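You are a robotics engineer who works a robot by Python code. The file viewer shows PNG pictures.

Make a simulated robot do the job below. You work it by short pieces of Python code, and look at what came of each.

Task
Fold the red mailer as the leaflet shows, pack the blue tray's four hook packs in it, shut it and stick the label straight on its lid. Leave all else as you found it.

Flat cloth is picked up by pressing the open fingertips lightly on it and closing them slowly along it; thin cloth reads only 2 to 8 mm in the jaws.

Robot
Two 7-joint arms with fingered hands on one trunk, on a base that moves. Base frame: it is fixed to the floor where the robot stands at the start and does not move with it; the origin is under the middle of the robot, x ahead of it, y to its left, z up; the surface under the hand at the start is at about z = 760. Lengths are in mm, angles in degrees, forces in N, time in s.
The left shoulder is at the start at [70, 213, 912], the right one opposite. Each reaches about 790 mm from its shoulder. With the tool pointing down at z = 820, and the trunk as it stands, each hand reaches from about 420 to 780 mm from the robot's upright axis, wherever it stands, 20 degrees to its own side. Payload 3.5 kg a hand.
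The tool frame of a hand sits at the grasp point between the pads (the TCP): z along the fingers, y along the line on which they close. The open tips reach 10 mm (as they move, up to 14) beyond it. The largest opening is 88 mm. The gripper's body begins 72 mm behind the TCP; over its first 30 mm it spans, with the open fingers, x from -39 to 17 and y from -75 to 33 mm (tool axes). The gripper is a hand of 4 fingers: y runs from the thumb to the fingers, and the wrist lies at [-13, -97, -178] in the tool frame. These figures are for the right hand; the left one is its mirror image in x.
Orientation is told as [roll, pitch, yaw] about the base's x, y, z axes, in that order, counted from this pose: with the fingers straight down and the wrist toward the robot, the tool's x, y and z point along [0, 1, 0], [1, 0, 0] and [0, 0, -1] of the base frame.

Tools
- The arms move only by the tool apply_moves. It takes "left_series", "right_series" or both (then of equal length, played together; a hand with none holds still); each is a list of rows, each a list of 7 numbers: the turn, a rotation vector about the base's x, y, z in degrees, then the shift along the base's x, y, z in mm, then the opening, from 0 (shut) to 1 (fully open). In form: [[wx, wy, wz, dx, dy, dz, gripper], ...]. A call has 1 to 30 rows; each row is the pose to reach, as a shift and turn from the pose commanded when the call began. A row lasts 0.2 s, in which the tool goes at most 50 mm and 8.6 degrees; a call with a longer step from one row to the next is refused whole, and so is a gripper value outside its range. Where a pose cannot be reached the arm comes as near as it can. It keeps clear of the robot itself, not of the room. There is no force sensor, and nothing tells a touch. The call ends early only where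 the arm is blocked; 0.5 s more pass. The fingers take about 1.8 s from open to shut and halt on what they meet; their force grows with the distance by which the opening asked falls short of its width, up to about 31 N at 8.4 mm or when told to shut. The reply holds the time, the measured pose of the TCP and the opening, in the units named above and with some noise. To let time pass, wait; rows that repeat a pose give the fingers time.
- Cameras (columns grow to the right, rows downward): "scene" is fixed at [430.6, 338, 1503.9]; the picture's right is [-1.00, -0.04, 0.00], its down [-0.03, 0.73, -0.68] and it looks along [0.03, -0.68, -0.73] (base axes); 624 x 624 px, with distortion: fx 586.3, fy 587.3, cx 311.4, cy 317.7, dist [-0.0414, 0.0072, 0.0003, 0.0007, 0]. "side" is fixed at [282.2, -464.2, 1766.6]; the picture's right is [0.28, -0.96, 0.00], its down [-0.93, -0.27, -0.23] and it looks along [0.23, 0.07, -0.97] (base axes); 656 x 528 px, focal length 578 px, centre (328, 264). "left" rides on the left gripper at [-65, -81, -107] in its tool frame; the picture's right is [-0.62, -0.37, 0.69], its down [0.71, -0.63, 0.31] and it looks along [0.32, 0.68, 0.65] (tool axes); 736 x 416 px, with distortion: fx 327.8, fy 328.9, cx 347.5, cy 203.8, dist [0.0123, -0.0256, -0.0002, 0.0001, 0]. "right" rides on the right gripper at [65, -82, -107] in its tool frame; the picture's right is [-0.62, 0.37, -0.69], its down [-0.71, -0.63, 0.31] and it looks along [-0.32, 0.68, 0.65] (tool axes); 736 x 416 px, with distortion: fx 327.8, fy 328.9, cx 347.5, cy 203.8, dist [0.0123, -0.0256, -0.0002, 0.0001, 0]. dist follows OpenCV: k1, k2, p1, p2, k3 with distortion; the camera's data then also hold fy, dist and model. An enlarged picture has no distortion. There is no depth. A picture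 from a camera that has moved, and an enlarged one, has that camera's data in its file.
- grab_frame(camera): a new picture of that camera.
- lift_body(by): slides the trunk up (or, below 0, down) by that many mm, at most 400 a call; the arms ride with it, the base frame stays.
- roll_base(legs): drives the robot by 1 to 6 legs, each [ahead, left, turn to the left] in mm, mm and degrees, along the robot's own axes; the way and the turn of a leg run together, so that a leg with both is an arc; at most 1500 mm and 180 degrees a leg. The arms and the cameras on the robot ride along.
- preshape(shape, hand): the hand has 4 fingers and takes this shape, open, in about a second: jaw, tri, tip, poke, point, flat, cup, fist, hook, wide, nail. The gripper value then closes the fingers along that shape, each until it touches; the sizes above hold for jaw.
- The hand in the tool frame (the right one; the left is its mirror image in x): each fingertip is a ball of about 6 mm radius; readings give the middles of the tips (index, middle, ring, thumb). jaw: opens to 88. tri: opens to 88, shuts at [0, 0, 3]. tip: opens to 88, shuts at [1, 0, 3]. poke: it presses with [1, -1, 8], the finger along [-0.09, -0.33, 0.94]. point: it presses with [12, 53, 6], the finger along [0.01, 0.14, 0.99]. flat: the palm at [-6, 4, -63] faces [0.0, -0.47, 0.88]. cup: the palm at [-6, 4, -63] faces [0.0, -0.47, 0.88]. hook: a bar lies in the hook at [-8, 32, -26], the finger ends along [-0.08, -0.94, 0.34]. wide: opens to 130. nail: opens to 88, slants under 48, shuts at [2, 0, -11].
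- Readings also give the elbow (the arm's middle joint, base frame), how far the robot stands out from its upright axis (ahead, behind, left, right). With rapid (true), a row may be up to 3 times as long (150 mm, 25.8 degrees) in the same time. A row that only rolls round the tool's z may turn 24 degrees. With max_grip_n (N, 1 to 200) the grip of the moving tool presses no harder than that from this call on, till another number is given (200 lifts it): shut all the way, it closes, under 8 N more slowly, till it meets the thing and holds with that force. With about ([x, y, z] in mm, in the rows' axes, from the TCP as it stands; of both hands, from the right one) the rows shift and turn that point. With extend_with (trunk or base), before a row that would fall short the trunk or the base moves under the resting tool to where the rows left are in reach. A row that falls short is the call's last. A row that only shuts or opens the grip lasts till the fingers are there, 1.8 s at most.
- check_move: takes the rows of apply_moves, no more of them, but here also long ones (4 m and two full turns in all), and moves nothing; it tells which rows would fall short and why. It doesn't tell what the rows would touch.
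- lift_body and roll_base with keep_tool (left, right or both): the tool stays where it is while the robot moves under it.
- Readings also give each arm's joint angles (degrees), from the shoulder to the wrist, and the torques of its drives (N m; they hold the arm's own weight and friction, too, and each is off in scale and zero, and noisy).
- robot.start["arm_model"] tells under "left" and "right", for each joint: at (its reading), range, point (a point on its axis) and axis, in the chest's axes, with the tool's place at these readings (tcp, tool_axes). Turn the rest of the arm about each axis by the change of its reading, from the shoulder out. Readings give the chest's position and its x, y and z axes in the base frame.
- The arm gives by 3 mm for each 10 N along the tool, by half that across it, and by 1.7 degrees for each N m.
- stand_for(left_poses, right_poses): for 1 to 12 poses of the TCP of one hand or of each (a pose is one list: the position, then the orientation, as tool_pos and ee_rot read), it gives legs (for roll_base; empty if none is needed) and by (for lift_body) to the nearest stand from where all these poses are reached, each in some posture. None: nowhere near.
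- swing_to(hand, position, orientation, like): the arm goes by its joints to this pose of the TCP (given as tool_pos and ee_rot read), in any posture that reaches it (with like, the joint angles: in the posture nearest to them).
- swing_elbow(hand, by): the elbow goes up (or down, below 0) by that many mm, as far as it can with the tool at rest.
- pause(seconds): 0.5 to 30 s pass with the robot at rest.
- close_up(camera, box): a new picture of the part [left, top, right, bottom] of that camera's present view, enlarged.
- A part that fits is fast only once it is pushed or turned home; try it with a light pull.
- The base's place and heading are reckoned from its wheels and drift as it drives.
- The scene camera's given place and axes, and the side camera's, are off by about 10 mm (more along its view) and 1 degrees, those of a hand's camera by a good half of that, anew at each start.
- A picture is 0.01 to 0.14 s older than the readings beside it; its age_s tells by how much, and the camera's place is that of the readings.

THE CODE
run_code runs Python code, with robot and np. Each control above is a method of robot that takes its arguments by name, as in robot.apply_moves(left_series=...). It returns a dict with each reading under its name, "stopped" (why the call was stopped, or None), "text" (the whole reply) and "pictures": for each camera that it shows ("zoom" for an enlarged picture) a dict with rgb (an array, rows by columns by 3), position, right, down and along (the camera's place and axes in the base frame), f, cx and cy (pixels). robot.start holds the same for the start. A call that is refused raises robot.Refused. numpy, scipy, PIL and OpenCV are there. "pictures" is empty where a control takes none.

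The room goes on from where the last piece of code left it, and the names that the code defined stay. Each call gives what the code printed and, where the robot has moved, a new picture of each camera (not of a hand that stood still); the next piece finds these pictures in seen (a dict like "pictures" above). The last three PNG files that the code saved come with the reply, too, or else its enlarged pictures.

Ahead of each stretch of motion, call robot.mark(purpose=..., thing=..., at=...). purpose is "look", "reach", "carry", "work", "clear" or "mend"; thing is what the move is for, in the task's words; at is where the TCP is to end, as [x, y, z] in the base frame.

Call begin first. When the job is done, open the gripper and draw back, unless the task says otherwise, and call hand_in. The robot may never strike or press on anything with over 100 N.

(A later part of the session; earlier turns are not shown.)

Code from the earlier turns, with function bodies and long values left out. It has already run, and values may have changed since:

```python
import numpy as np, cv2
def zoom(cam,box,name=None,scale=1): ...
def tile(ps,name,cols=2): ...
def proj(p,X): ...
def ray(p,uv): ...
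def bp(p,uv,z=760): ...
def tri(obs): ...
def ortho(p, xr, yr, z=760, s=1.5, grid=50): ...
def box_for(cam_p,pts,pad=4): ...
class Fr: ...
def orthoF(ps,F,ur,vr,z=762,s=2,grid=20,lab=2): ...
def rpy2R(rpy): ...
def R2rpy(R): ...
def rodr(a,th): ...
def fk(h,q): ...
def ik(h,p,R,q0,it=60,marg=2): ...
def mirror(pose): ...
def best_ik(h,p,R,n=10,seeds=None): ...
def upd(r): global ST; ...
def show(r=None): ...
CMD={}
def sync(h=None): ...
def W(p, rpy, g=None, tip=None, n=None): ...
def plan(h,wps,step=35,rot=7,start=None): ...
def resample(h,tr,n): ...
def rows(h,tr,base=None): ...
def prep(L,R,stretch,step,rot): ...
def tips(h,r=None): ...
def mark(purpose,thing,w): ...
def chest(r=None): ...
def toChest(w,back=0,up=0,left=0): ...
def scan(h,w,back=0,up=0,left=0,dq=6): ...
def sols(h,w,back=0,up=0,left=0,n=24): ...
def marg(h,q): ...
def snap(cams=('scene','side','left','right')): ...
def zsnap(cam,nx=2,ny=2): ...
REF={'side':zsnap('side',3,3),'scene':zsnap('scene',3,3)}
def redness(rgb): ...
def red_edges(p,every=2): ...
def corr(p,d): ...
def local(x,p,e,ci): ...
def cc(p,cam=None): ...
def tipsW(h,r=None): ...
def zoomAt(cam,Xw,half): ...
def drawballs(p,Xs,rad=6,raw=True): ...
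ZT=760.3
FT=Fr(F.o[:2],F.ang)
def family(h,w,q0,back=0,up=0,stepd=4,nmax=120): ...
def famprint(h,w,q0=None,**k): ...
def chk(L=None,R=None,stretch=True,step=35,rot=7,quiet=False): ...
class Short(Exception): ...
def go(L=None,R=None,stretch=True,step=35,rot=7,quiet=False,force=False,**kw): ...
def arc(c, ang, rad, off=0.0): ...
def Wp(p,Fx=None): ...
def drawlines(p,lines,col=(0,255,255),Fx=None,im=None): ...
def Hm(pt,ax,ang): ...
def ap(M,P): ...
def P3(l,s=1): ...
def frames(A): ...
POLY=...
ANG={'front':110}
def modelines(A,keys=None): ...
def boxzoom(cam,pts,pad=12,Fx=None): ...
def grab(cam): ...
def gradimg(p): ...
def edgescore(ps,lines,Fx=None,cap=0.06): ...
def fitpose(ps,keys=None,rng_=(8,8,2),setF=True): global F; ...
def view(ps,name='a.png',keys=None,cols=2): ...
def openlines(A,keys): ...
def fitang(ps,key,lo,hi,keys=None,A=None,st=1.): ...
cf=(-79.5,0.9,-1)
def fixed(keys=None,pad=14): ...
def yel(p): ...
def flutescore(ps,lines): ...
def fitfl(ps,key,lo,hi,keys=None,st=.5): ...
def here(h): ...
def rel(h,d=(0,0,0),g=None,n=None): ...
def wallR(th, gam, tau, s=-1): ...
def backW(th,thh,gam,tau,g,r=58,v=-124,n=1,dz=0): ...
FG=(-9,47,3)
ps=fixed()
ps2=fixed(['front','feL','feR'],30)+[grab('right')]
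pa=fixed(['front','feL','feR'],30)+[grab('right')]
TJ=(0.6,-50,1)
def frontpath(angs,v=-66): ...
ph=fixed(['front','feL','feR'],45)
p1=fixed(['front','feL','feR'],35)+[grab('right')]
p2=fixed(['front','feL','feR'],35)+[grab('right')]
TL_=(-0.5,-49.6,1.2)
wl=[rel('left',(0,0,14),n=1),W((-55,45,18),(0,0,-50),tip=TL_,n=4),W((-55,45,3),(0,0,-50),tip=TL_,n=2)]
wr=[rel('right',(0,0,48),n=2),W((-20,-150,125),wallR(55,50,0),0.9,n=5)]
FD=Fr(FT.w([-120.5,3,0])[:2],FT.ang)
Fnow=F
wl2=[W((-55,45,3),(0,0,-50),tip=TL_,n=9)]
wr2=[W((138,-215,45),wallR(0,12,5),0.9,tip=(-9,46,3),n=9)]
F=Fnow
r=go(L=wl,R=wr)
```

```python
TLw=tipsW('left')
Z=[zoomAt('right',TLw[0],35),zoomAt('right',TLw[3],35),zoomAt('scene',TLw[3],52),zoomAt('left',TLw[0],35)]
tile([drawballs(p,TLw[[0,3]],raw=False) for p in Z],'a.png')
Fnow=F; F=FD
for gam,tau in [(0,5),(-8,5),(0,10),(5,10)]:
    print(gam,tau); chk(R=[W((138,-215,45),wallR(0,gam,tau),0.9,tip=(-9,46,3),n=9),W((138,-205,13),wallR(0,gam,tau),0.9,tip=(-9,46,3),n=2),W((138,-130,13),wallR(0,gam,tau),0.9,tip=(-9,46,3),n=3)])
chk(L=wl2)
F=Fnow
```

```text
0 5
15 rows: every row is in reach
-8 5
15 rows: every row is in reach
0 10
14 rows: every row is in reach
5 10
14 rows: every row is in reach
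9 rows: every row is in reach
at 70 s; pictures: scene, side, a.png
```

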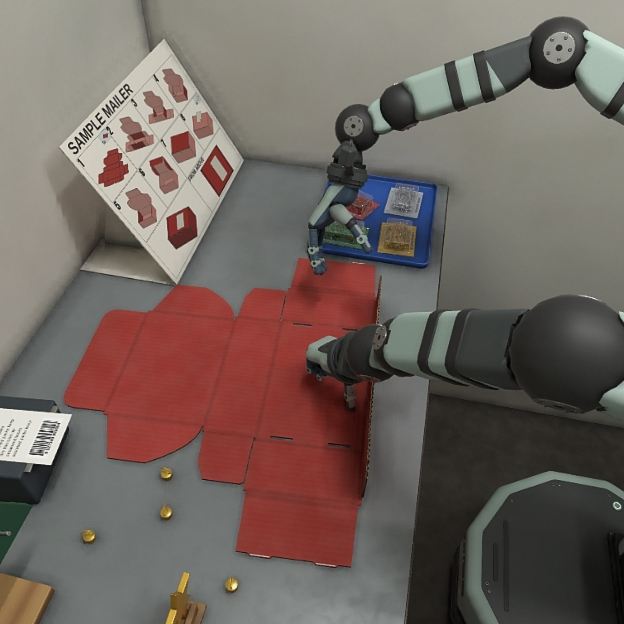

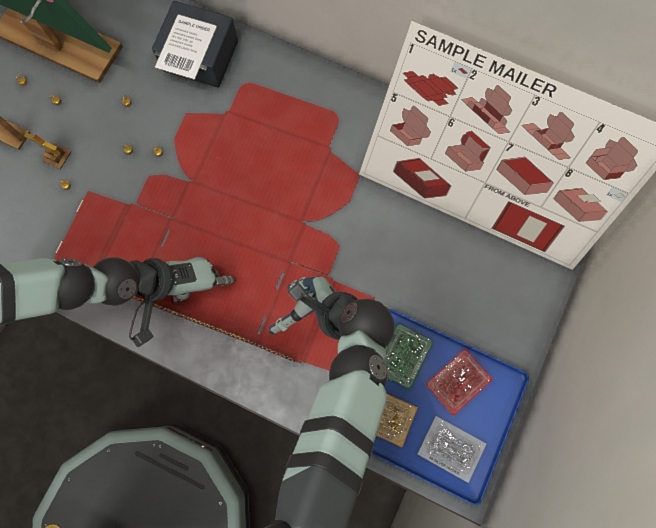

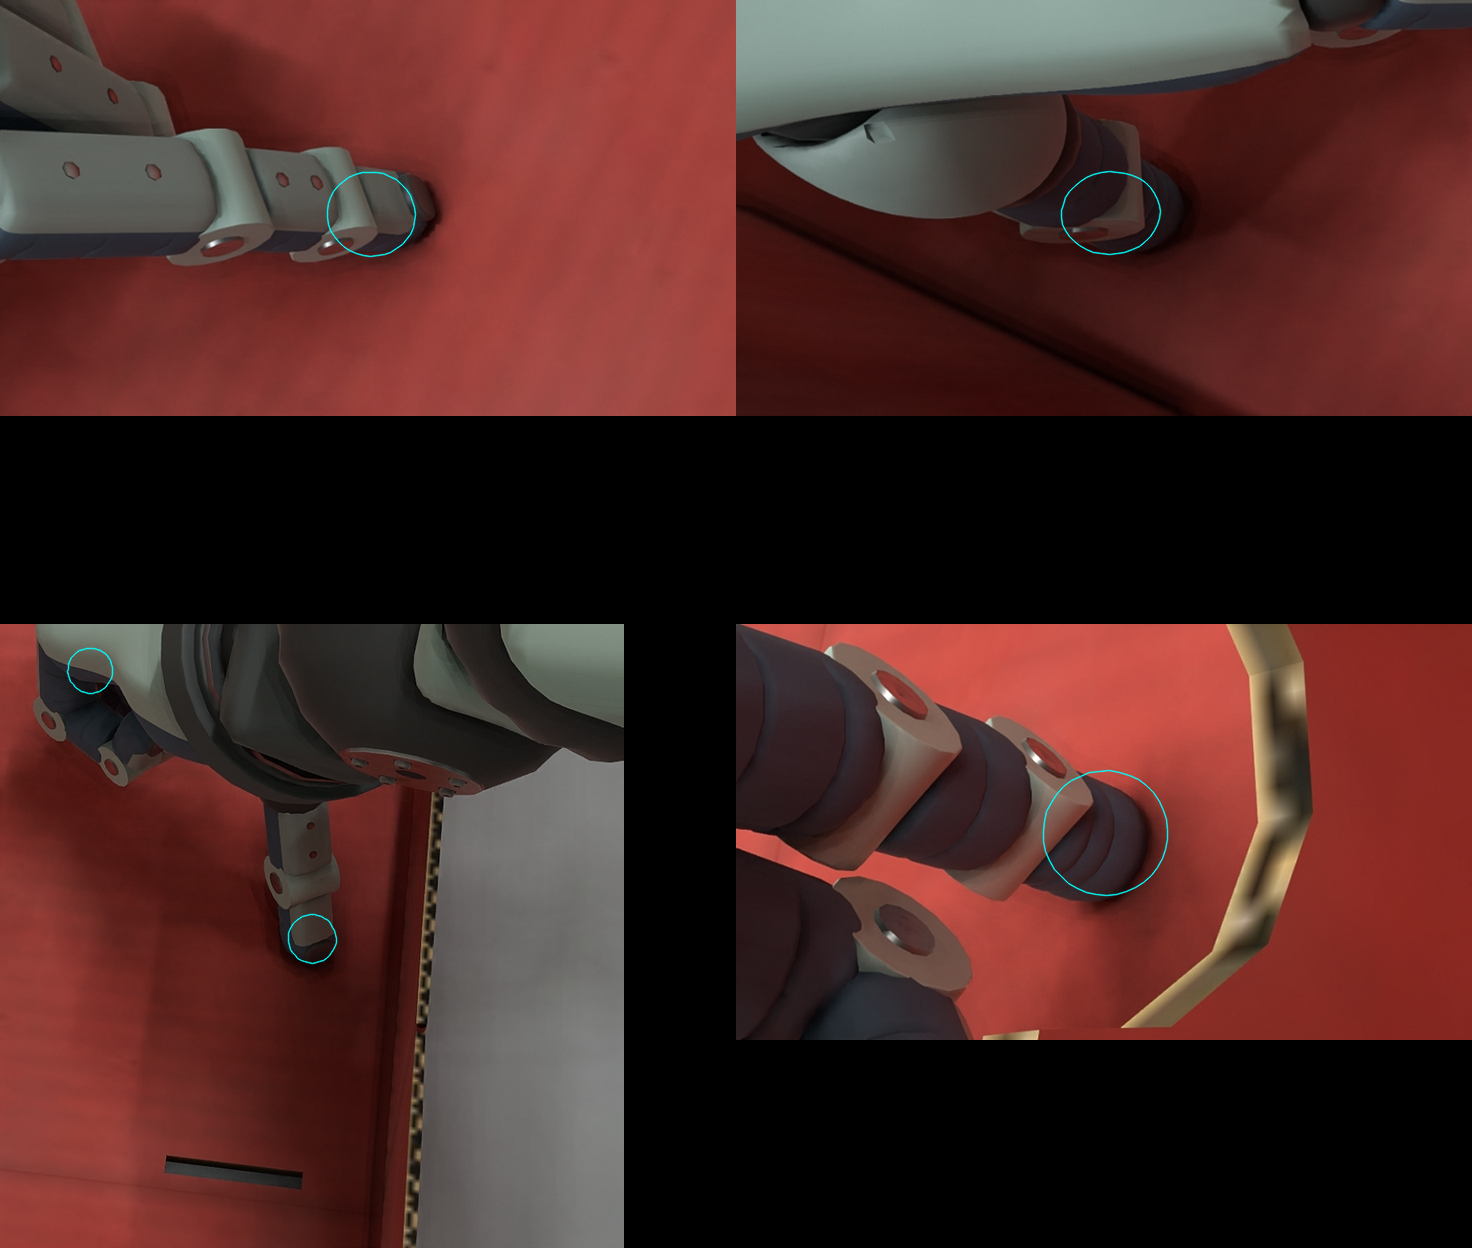

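```python
F=FD
wr2=[W((138,-218,45),wallR(0,0,8),0.9,tip=(-9,46,3),n=10)]
wl2=[W((-55,45,3),(0,0,-50),tip=TL_,n=10)]
mark('carry','red mailer: front part over the table edge',wl2[-1]); r=go(L=wl2,R=wr2); print(tips('left').round(1),r['left_joint torques'],tips('right').round(1))
ps=fixed(); fitpose(ps,[k for k in POLY if k not in('front','feL','feR')],rng_=(15,10,3)); view(ps)
```

```text
left F [-22.8   6.3  10.4] [  0.   -1.1 -49.8] w 75.3 tip q [113.7, 9.1, 31.7, 113.6, 3.8, 22.2, -50.9]
right F [ 147.8 -213.7   88.9] [ -1.   82.3 -91.2] w 78.2 jaw q [92.9, 31.3, 45.3, 41.5, 16.1, -71.4, 55.4]
t 72.1 stopped None
err {'left': ([-0.1, -1.0, 6.2], 1.1), 'right': ([0.8, 0.9, -2.1], 0.4)}
[[  4.4 -26.    7.1]
 [-18.9  14.1  49.7]
 [-10.4  25.2  55.8]
 [-57.   45.1   8.6]] [9.84, -0.18, 0.53, 1.61, 0.57, -1.01, -0.04] [[ 153.1 -217.3   42.8]
 [ 137.6 -216.9   42.6]
 [ 125.4 -220.3   43.9]
 [ 148.2 -205.6  134.8]]
pose shift [20.24  6.16  4.3 ] score 693 in table frame [-100.3    9.2] 4.3
at 73 s; pictures: scene, right, left, side, a.png
```

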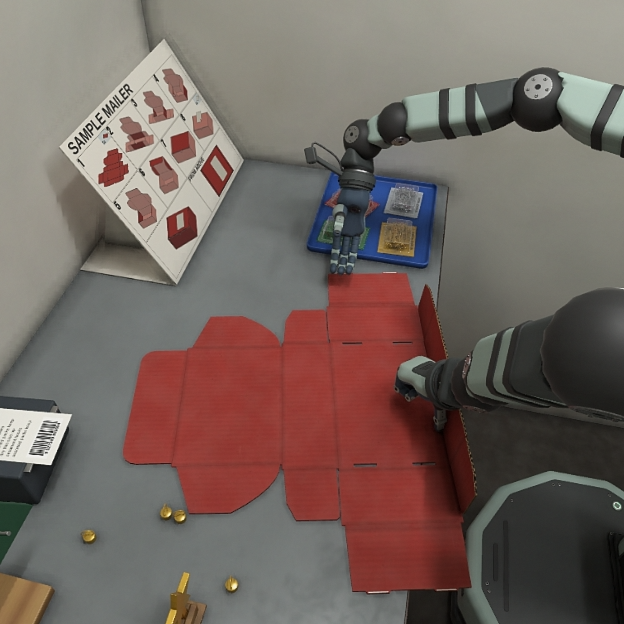

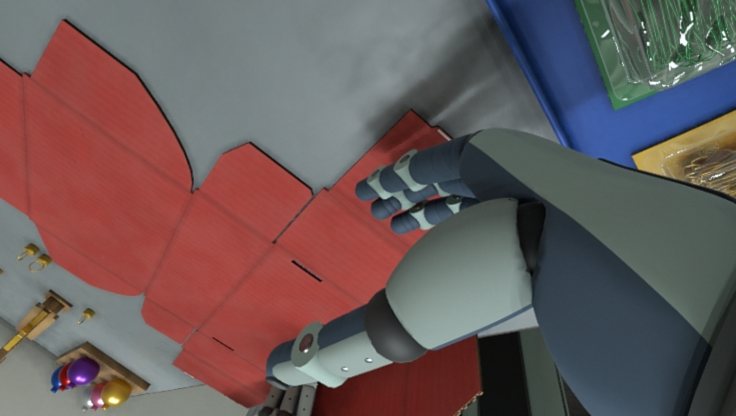

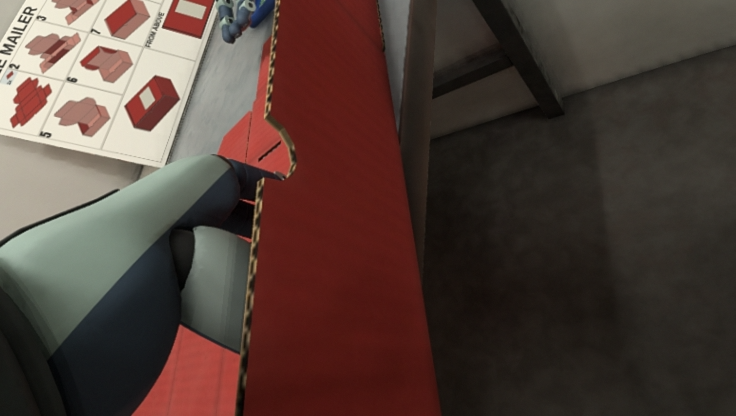

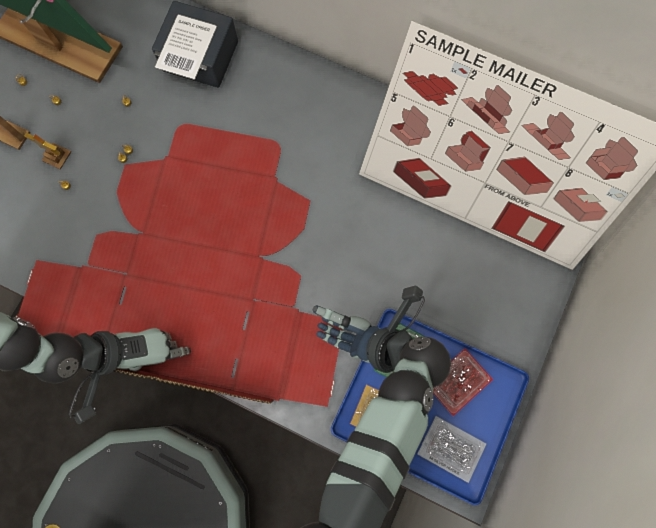

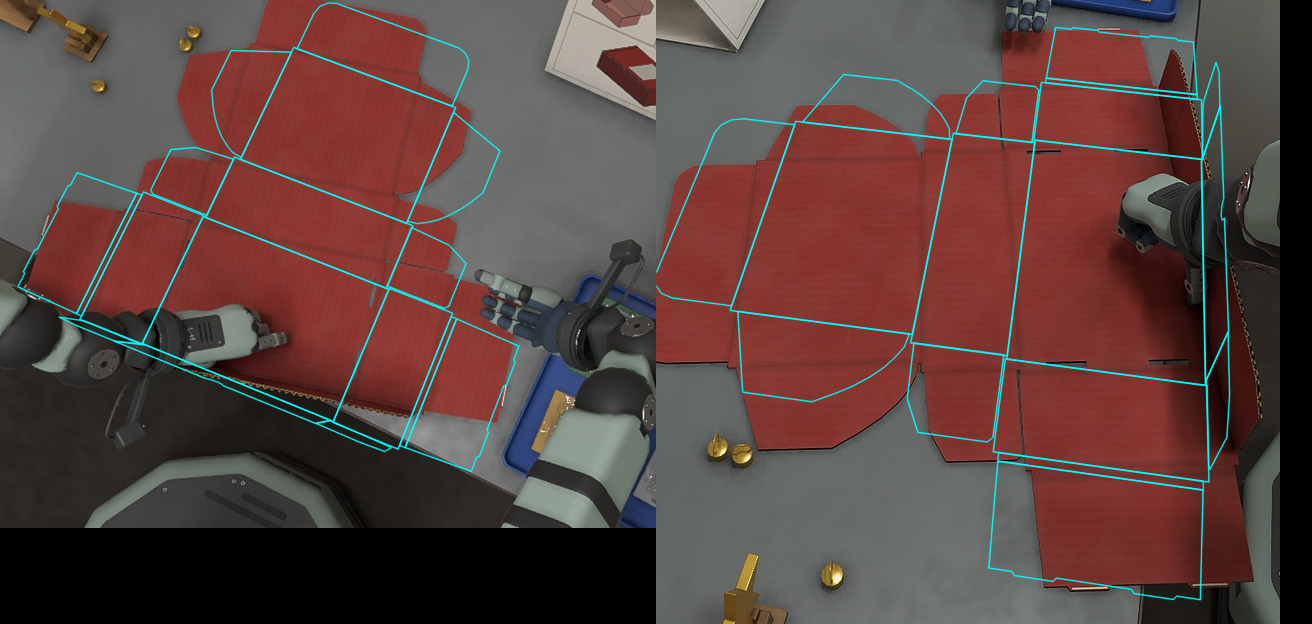

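```python
F=Fr(FT.w([-97,12,0])[:2],FT.ang+17)
ps=fixed(pad=40); fitpose(ps,[k for k in POLY if k not in('front','feL','feR')],rng_=(15,15,4)); ps=fixed(); fitpose(ps,[k for k in POLY if k not in('front','feL','feR')],rng_=(3,3,1)); view(ps)
def capview(name='b.png',z=8):
    now=[]
    for l,t in ((20,60),(90,60),(20,120),(90,120)): p=zoom('side',[l,t,l+110,t+88]); p['cam']='side'; now.append(cc(p))
    a=orthoF([cc(p) for p in REF['side']],FT,(30,290),(180,400),z=ZT+z,s=3); b=orthoF(now,FT,(30,290),(180,400),z=ZT+z,s=3)
    tile([a,b],name)
capview()
```

```text
pose shift [ 6.52 -2.23 -2.89] score 2381 in table frame [-90.1  11.8] 14.11
pose shift [-0.25 -0.25  0.07] score 2368 in table frame [-90.3  11.5] 14.18
at 82 s; pictures: a.png, b.png
```

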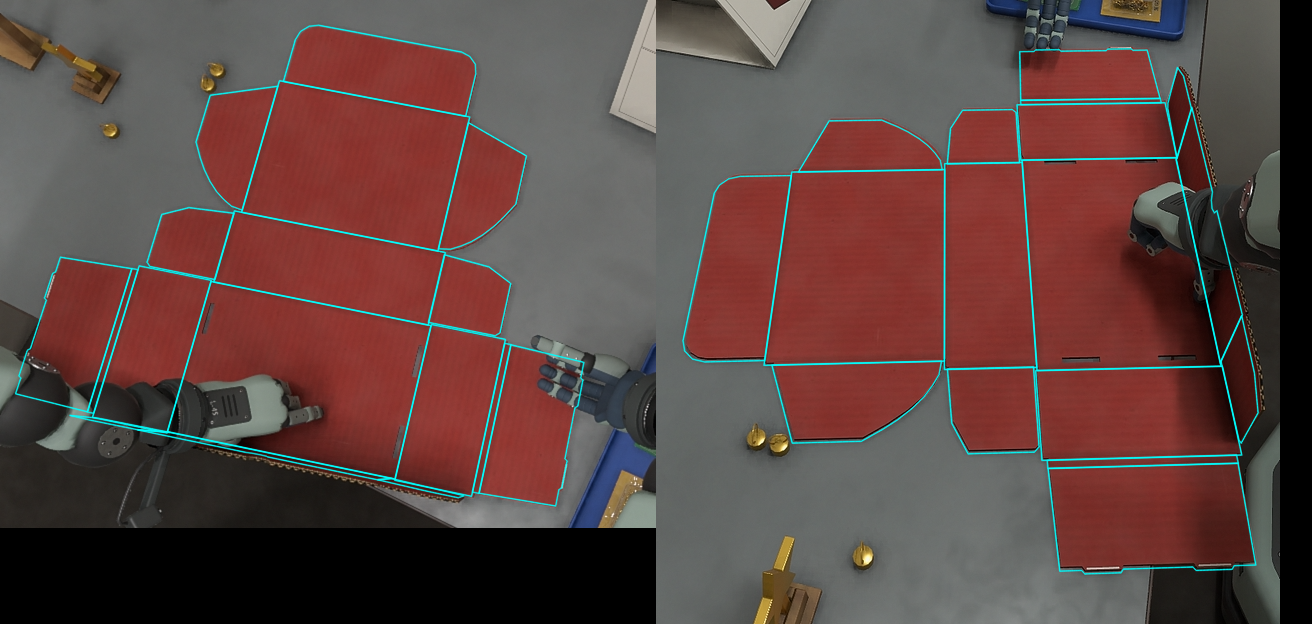

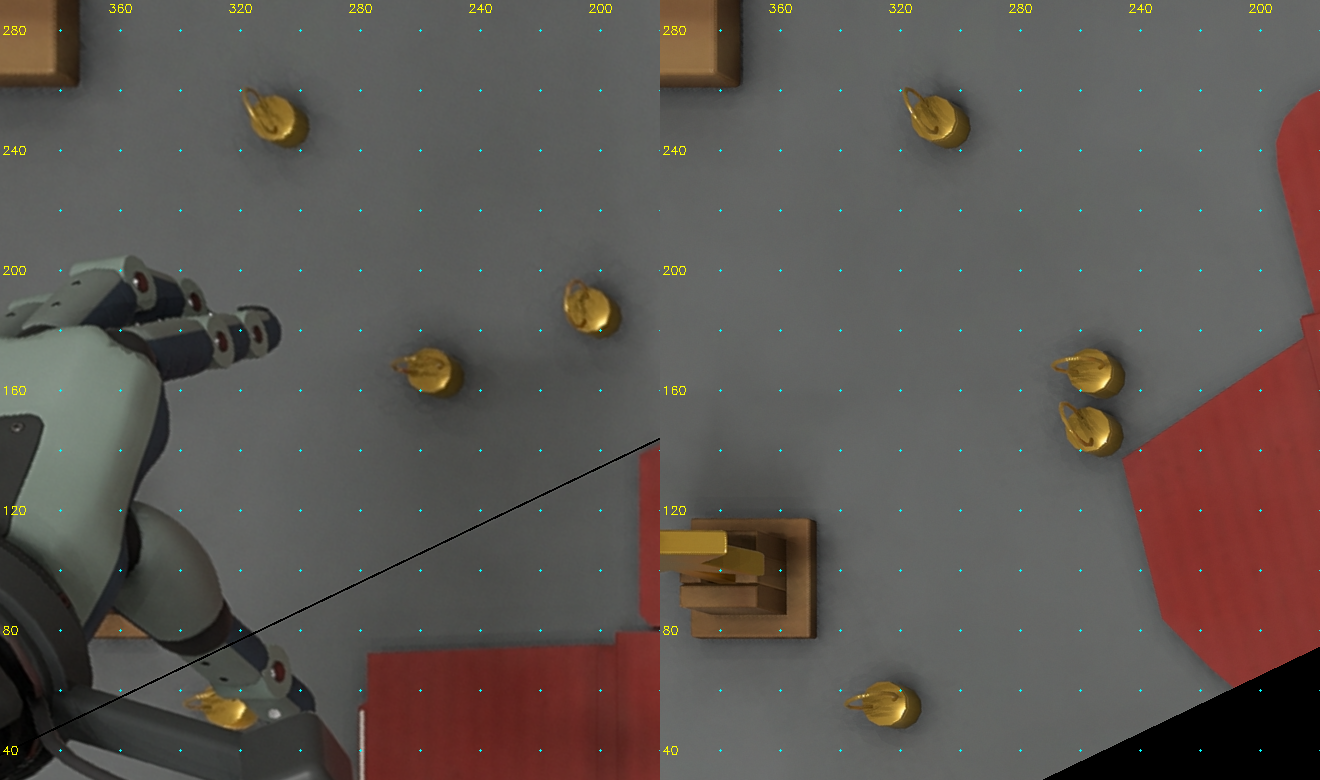

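```python
print(tips('left').round(1),here('left'))
w=rel('left',(6,2,16),n=2); mark('mend','red mailer',w); go(L=[w],quiet=True)
r=upd(robot.preshape(shape='wide',hand='left')); print(r['left_fingertips'],tips('left').round(1)); show()
Z=[zoomAt('right',Wp([-20,10,40]),80),zoomAt('scene',Wp([-20,10,40]),70),zoomAt('side',Wp([-20,10,40]),70),grab('left')]
tile(Z,'a.png')
```

```text
[[-33.4 -27.1   7.1]
 [-46.2  17.4  49.7]
 [-35.3  26.1  55.8]
 [-75.6  56.9   8.6]] (array([-51.60894474,  11.85763463,   4.2       ]), array([  0.        ,   0.        , -64.17855706]))
[[-4.8, 68.1, -11.1], [9.7, 67.0, -9.0], [23.4, 65.2, -11.1], [-0.2, -69.5, -11.9]] [[-23.1 -47.8  31.7]
 [-10.5 -40.5  29.6]
 [  1.  -32.8  31.7]
 [-79.2  77.9  32.5]]
left F [-48.6  15.5  20.6] [ -0.1   0.  -64. ] w 128.0 wide q [116.1, 9.6, 31.8, 114.1, 5.0, 19.6, -49.8]
right F [  59.1 -244.6   88.6] [  -0.6   82.2 -104.6] w 78.2 jaw q [93.1, 31.4, 45.2, 41.8, 16.1, -71.3, 55.2]
t 84.3 stopped None
at 84 s; pictures: scene, left, side, a.png
```

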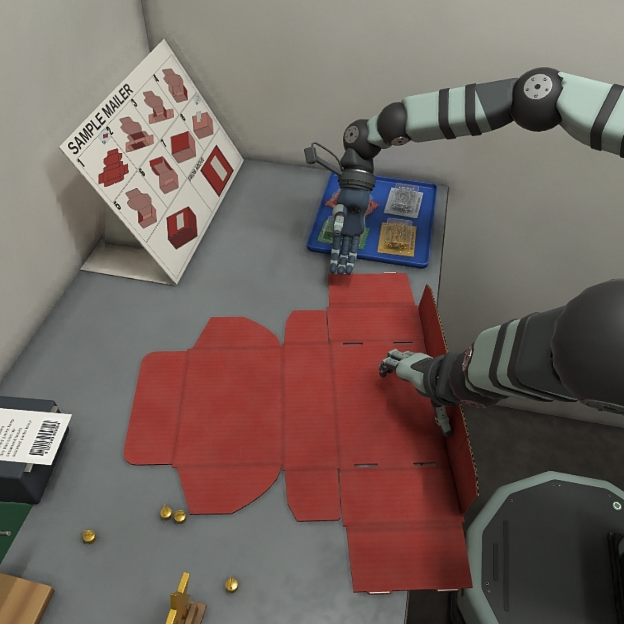

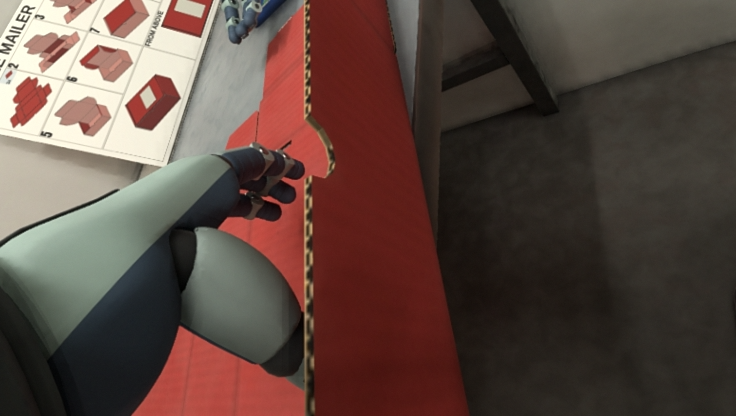

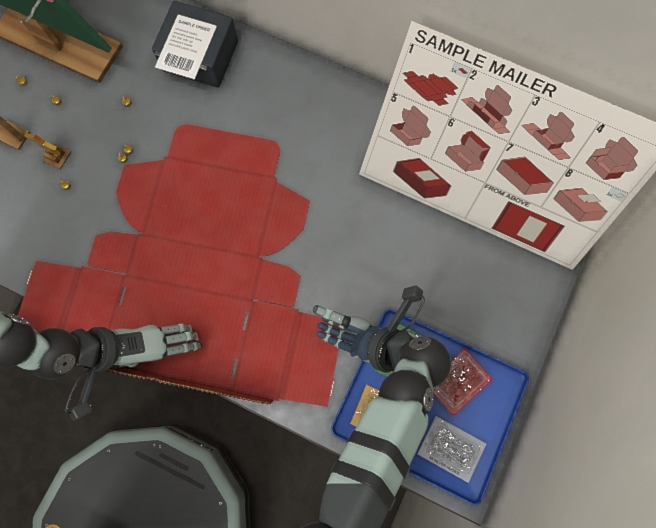

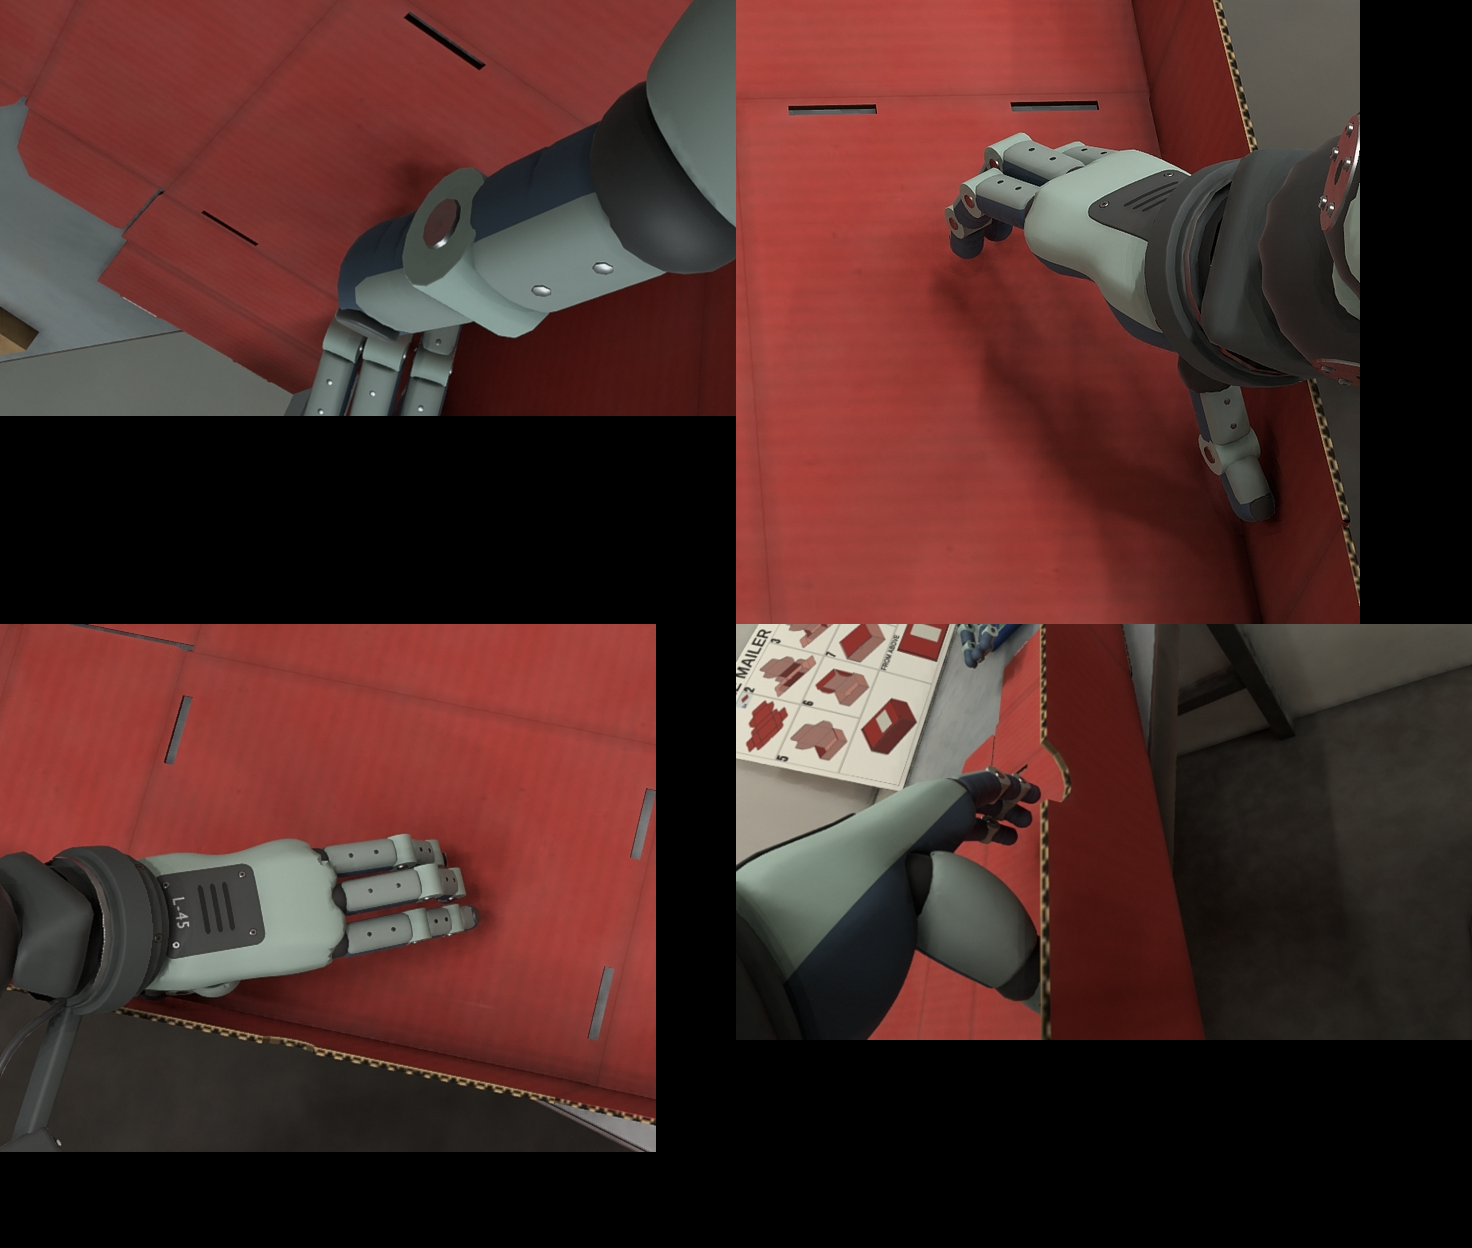

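```python
TW=(-0.2,-69.5,-11.9); OH=(17,-0.7,-50)
wl=[W((-54,62,24),OH,tip=TW,n=3),W((-54,62,3),OH,tip=TW,n=2)]
mark('mend','red mailer',wl[-1]); r=go(L=wl); print(tips('left').round(1),r['left_joint torques'])
Fnow=F; FD=Fr(FT.w([-123,3,0])[:2],FT.ang); F=FD
wl=[W((-54,62,3),OH,tip=TW,n=6)]
mark('mend','red mailer',wl[-1]); r=go(L=wl); print(tips('left').round(1),r['left_joint torques'])
ps=fixed(pad=40); fitpose(ps,[k for k in POLY if k not in('front','feL','feR')],rng_=(12,12,5)); view(ps)
```

```text
left F [-6.5  9.5 -4.5] [ 17.2  -0.7 -49.9] w 129.5 wide q [112.3, -7.4, 34.3, 106.5, 30.7, 33.3, -24.3]
right F [  57.8 -244.6   90.2] [   0.2   82.2 -104.1] w 78.2 jaw q [93.0, 31.4, 45.2, 41.8, 16.1, -71.3, 55.3]
t 85.8 stopped None
err {'left': ([-0.0, -1.5, 3.0], 0.2)}
[[ 34.2 -49.5   7.1]
 [ 42.7 -40.9  10. ]
 [ 53.3 -34.1  16.6]
 [-55.   62.    6.9]] [11.43, 1.27, 1.46, -0.88, -0.29, 0.08, -0.05]
left F [-7.2 11.  -5.3] [ 17.2  -0.9 -49.5] w 129.5 wide q [114.1, -4.3, 30.5, 113.8, 15.5, 37.3, -42.5]
right F [ 150.5 -214.1   87.6] [ -0.3  82.2 -90.3] w 78.2 jaw q [92.8, 31.3, 45.3, 41.5, 16.0, -71.3, 55.3]
t 87.4 stopped None
err {'left': ([-0.7, -0.1, 2.2], 0.6)}
[[ 31.7 -47.4   6.2]
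 [ 42.4 -39.    9.5]
 [ 52.9 -32.1  16. ]
 [-55.6  62.4   7. ]] [9.39, 0.55, 1.11, 1.0, -0.37, -0.41, 0.03]
pose shift [16.27  4.97  6.26] score 833 in table frame [-106.7    8. ] 6.26
at 87 s; pictures: scene, left, side, a.png
```

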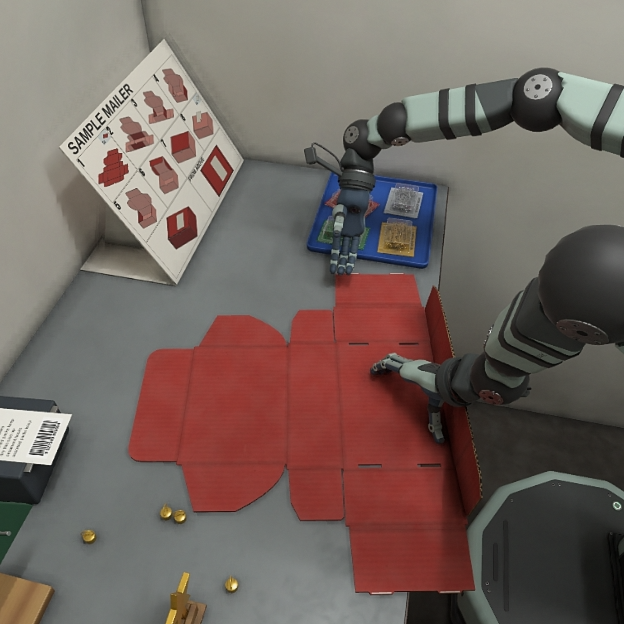

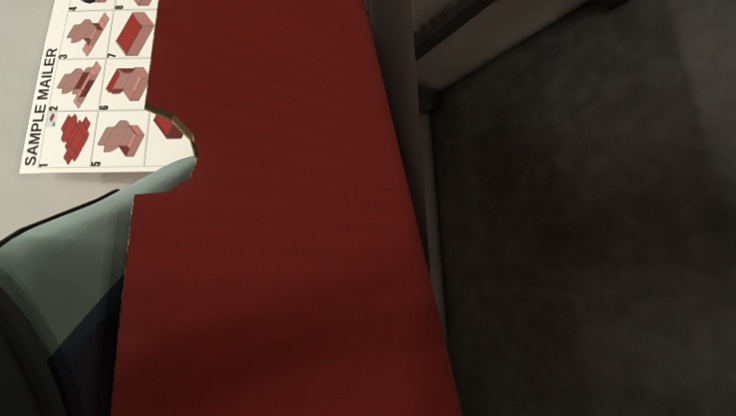

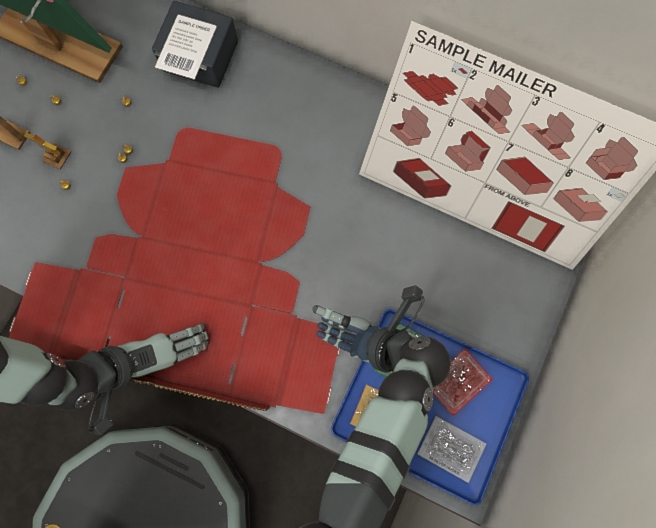

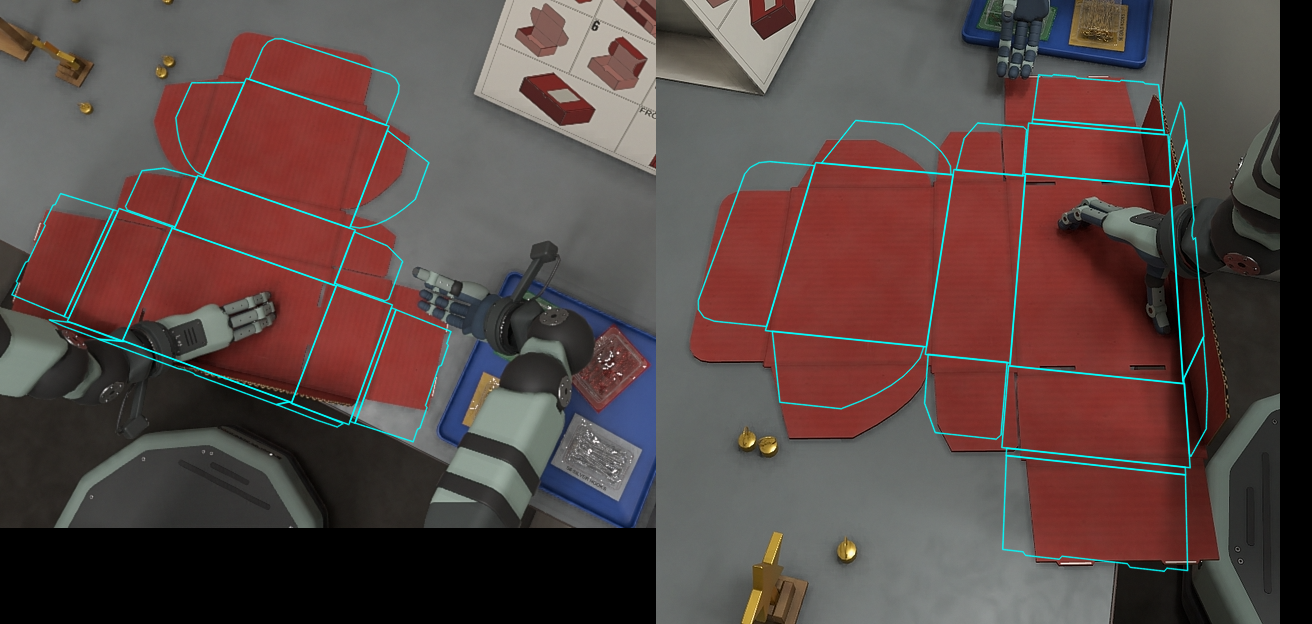

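```python
FLAT=[k for k in POLY if k not in('front','feL','feR')]
F=Fr(FT.w([-97,11,0])[:2],FT.ang+13)
ps=fixed(pad=30); fitpose(ps,FLAT,rng_=(8,8,3)); fitfl(fixed(['front','feL','feR'],30),'front',70,100); view(ps)
wl=[rel('left',(6,0,40),n=2),W((-50,0,80),(8,0,-35),n=3)]
wl2=[W((-81,0,105),(0,0,0),0.5,n=5),W((-81,0,56),(0,0,0),0.45,n=2)]
Fnow=F; FD=Fr(FT.w([-100,3,0])[:2],FT.ang); F=FD
wl3=[W((-81,0,58),(0,0,0),0,n=3),W((-62,0,165),(0,12,0),0,n=5)]
F=Fnow
chk(L=wl+wl2+wl3)
```

```text
pose shift [-1.46  1.13  0.14] score 2377 in table frame [-98.7  11.8] 13.14
front 84.5 flute peaks [(84.5, 57), (75.5, 32), (78.0, 32)] median 32
21 rows: every row is in reach
at 87 s; pictures: scene, side, a.png
```

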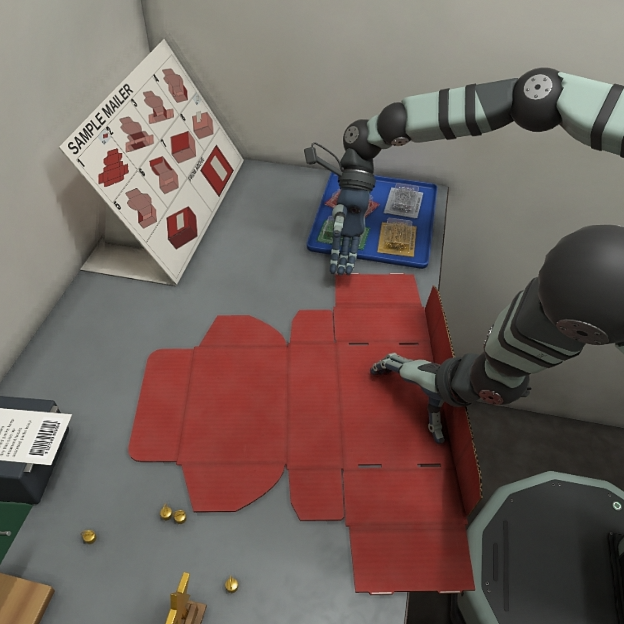

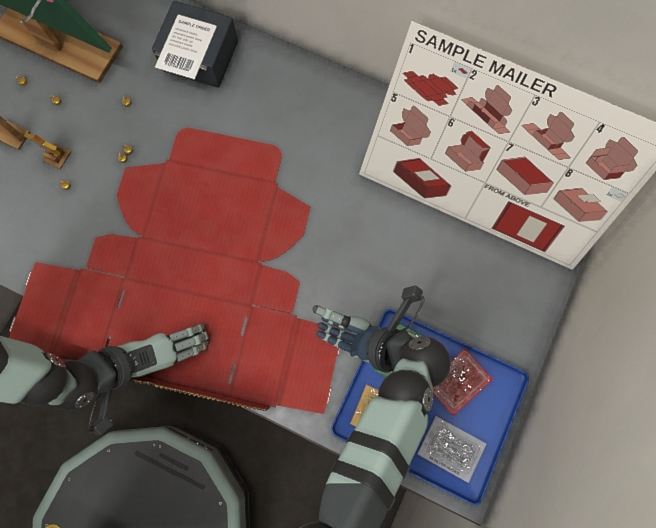

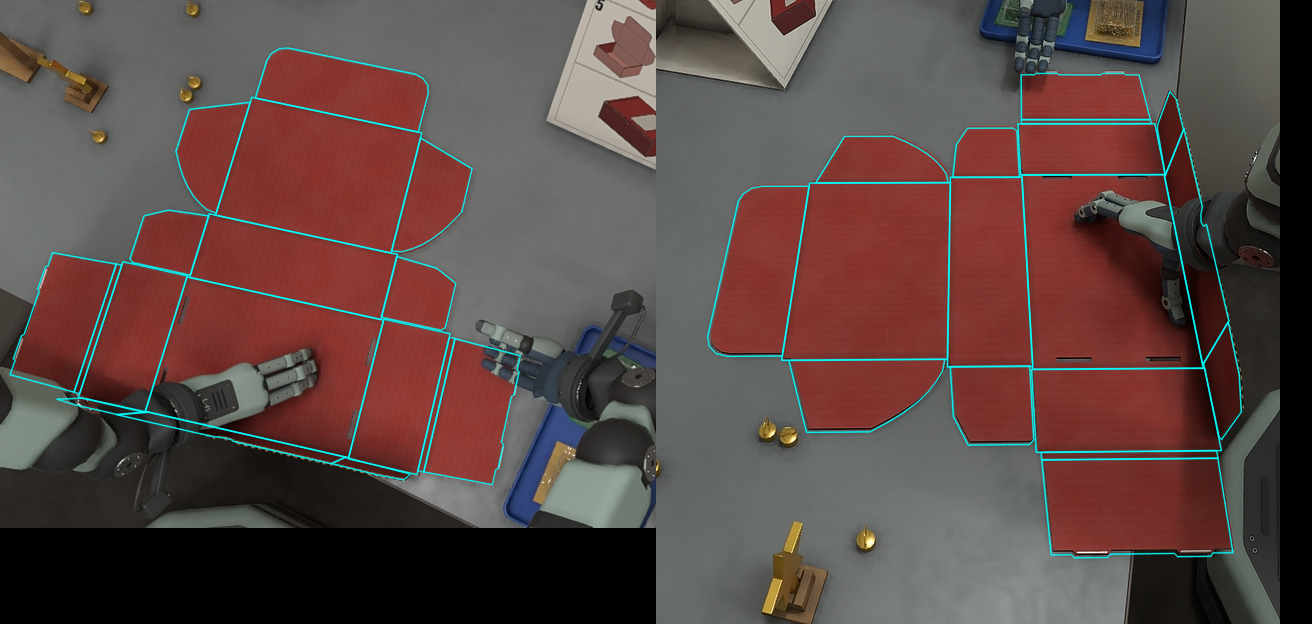

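```python
wl=[rel('left',(10,0,40),n=2),W((-40,2,100),(6,0,-32),n=3)]
mark('reach','red mailer front wall',W((-84,0,56),(0,0,0))); go(L=wl,quiet=True)
r=upd(robot.preshape(shape='jaw',hand='left')); CMD['left'][2]=1.0
wl=[W((-84,0,100),(0,0,0),0.55,n=5),W((-84,0,57),(0,-3,0),0.3,n=3)]
r=go(L=wl); print(tips('left').round(1))
```

```text
left F [-85.4   1.4  57. ] [ 0.  -3.   0.3] w 29.2 jaw q [120.9, -20.7, 54.1, 116.6, 69.6, 15.3, 57.4]
right F [  72.1 -245.9   87.6] [  -0.3   82.2 -103.5] w 78.2 jaw q [92.9, 31.2, 45.3, 41.6, 16.0, -71.2, 55.3]
t 92.1 stopped None
err {'left': ([-1.4, 1.4, 0.0], 0.3)}
[[ -64.5   -2.8   53.4]
 [ -64.8   10.9   54.9]
 [ -64.6   24.5   57.9]
 [-105.9    1.3   52.9]]
at 92 s; pictures: scene, left, side
```

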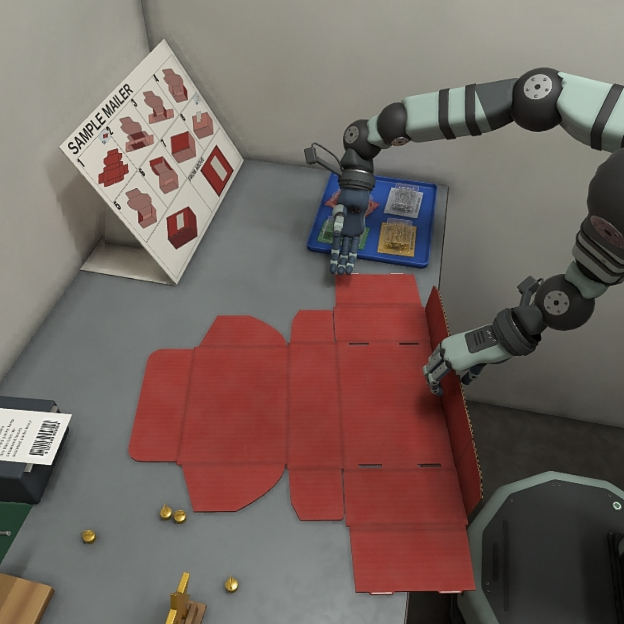

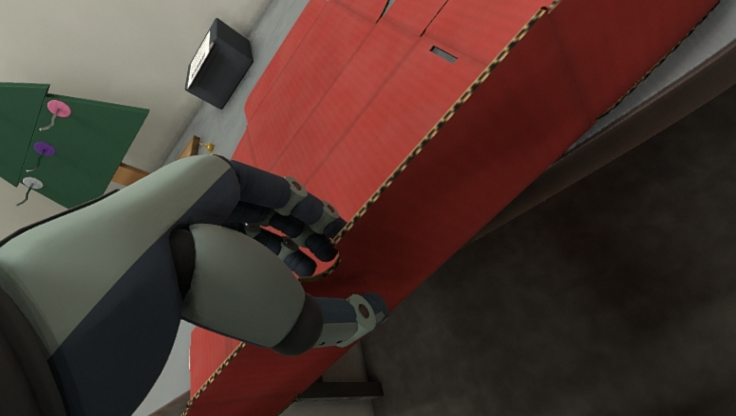

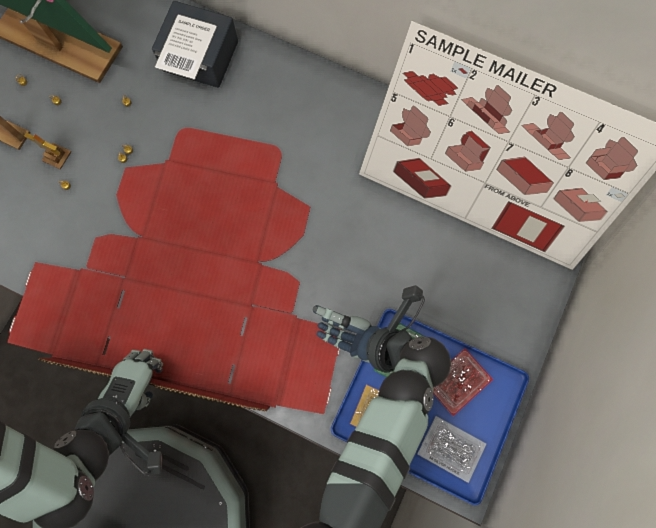

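```python
w=rel('left',g=0.0,n=1); mark('reach','red mailer front wall',w); r=go(L=[w],max_grip_n=25); print(r['left_fingertips'])
F=Fr(FT.w([-100,3,0])[:2],FT.ang)
wl=[W((-84,0,60),(0,-3,-1),0,n=5)]
mark('mend','red mailer',wl[-1]); r=go(L=wl)
ps=fixed(pad=45); fitpose(ps,FLAT,rng_=(12,12,7)); view(ps)
```

```text
left F [-85.1   1.5  57. ] [-0.1 -3.1  0.2] w 1.4 jaw q [120.9, -20.7, 54.0, 116.6, 69.6, 15.4, 57.3]
right F [  72.4 -245.8   87.5] [  -0.4   82.2 -103.5] w 78.2 jaw q [92.8, 31.2, 45.3, 41.5, 16.0, -71.3, 55.3]
t 94.0 stopped None
err {'left': ([-1.1, 1.5, 0.0], 0.2)}
[[-4.5, 0.0, 2.6], [10.9, 1.5, 1.0], [24.0, 0.8, 0.7], [0.1, -9.0, 0.5]]
left F [-85.4   2.2  60.3] [-0.  -3.3 -0.7] w 0.2 jaw q [122.6, -14.8, 51.7, 124.4, 62.5, 26.3, 44.9]
right F [ 127.7 -213.8   87.5] [ -0.4  82.1 -90.5] w 78.2 jaw q [92.8, 31.2, 45.3, 41.5, 16.0, -71.3, 55.3]
t 95.6 stopped None
err {'left': ([-1.4, 2.2, 0.3], 0.4)}
pose shift [-6.88 13.5   9.99] score 1342 in table frame [-106.9   16.5] 9.99
at 96 s; pictures: scene, left, side, a.png
```

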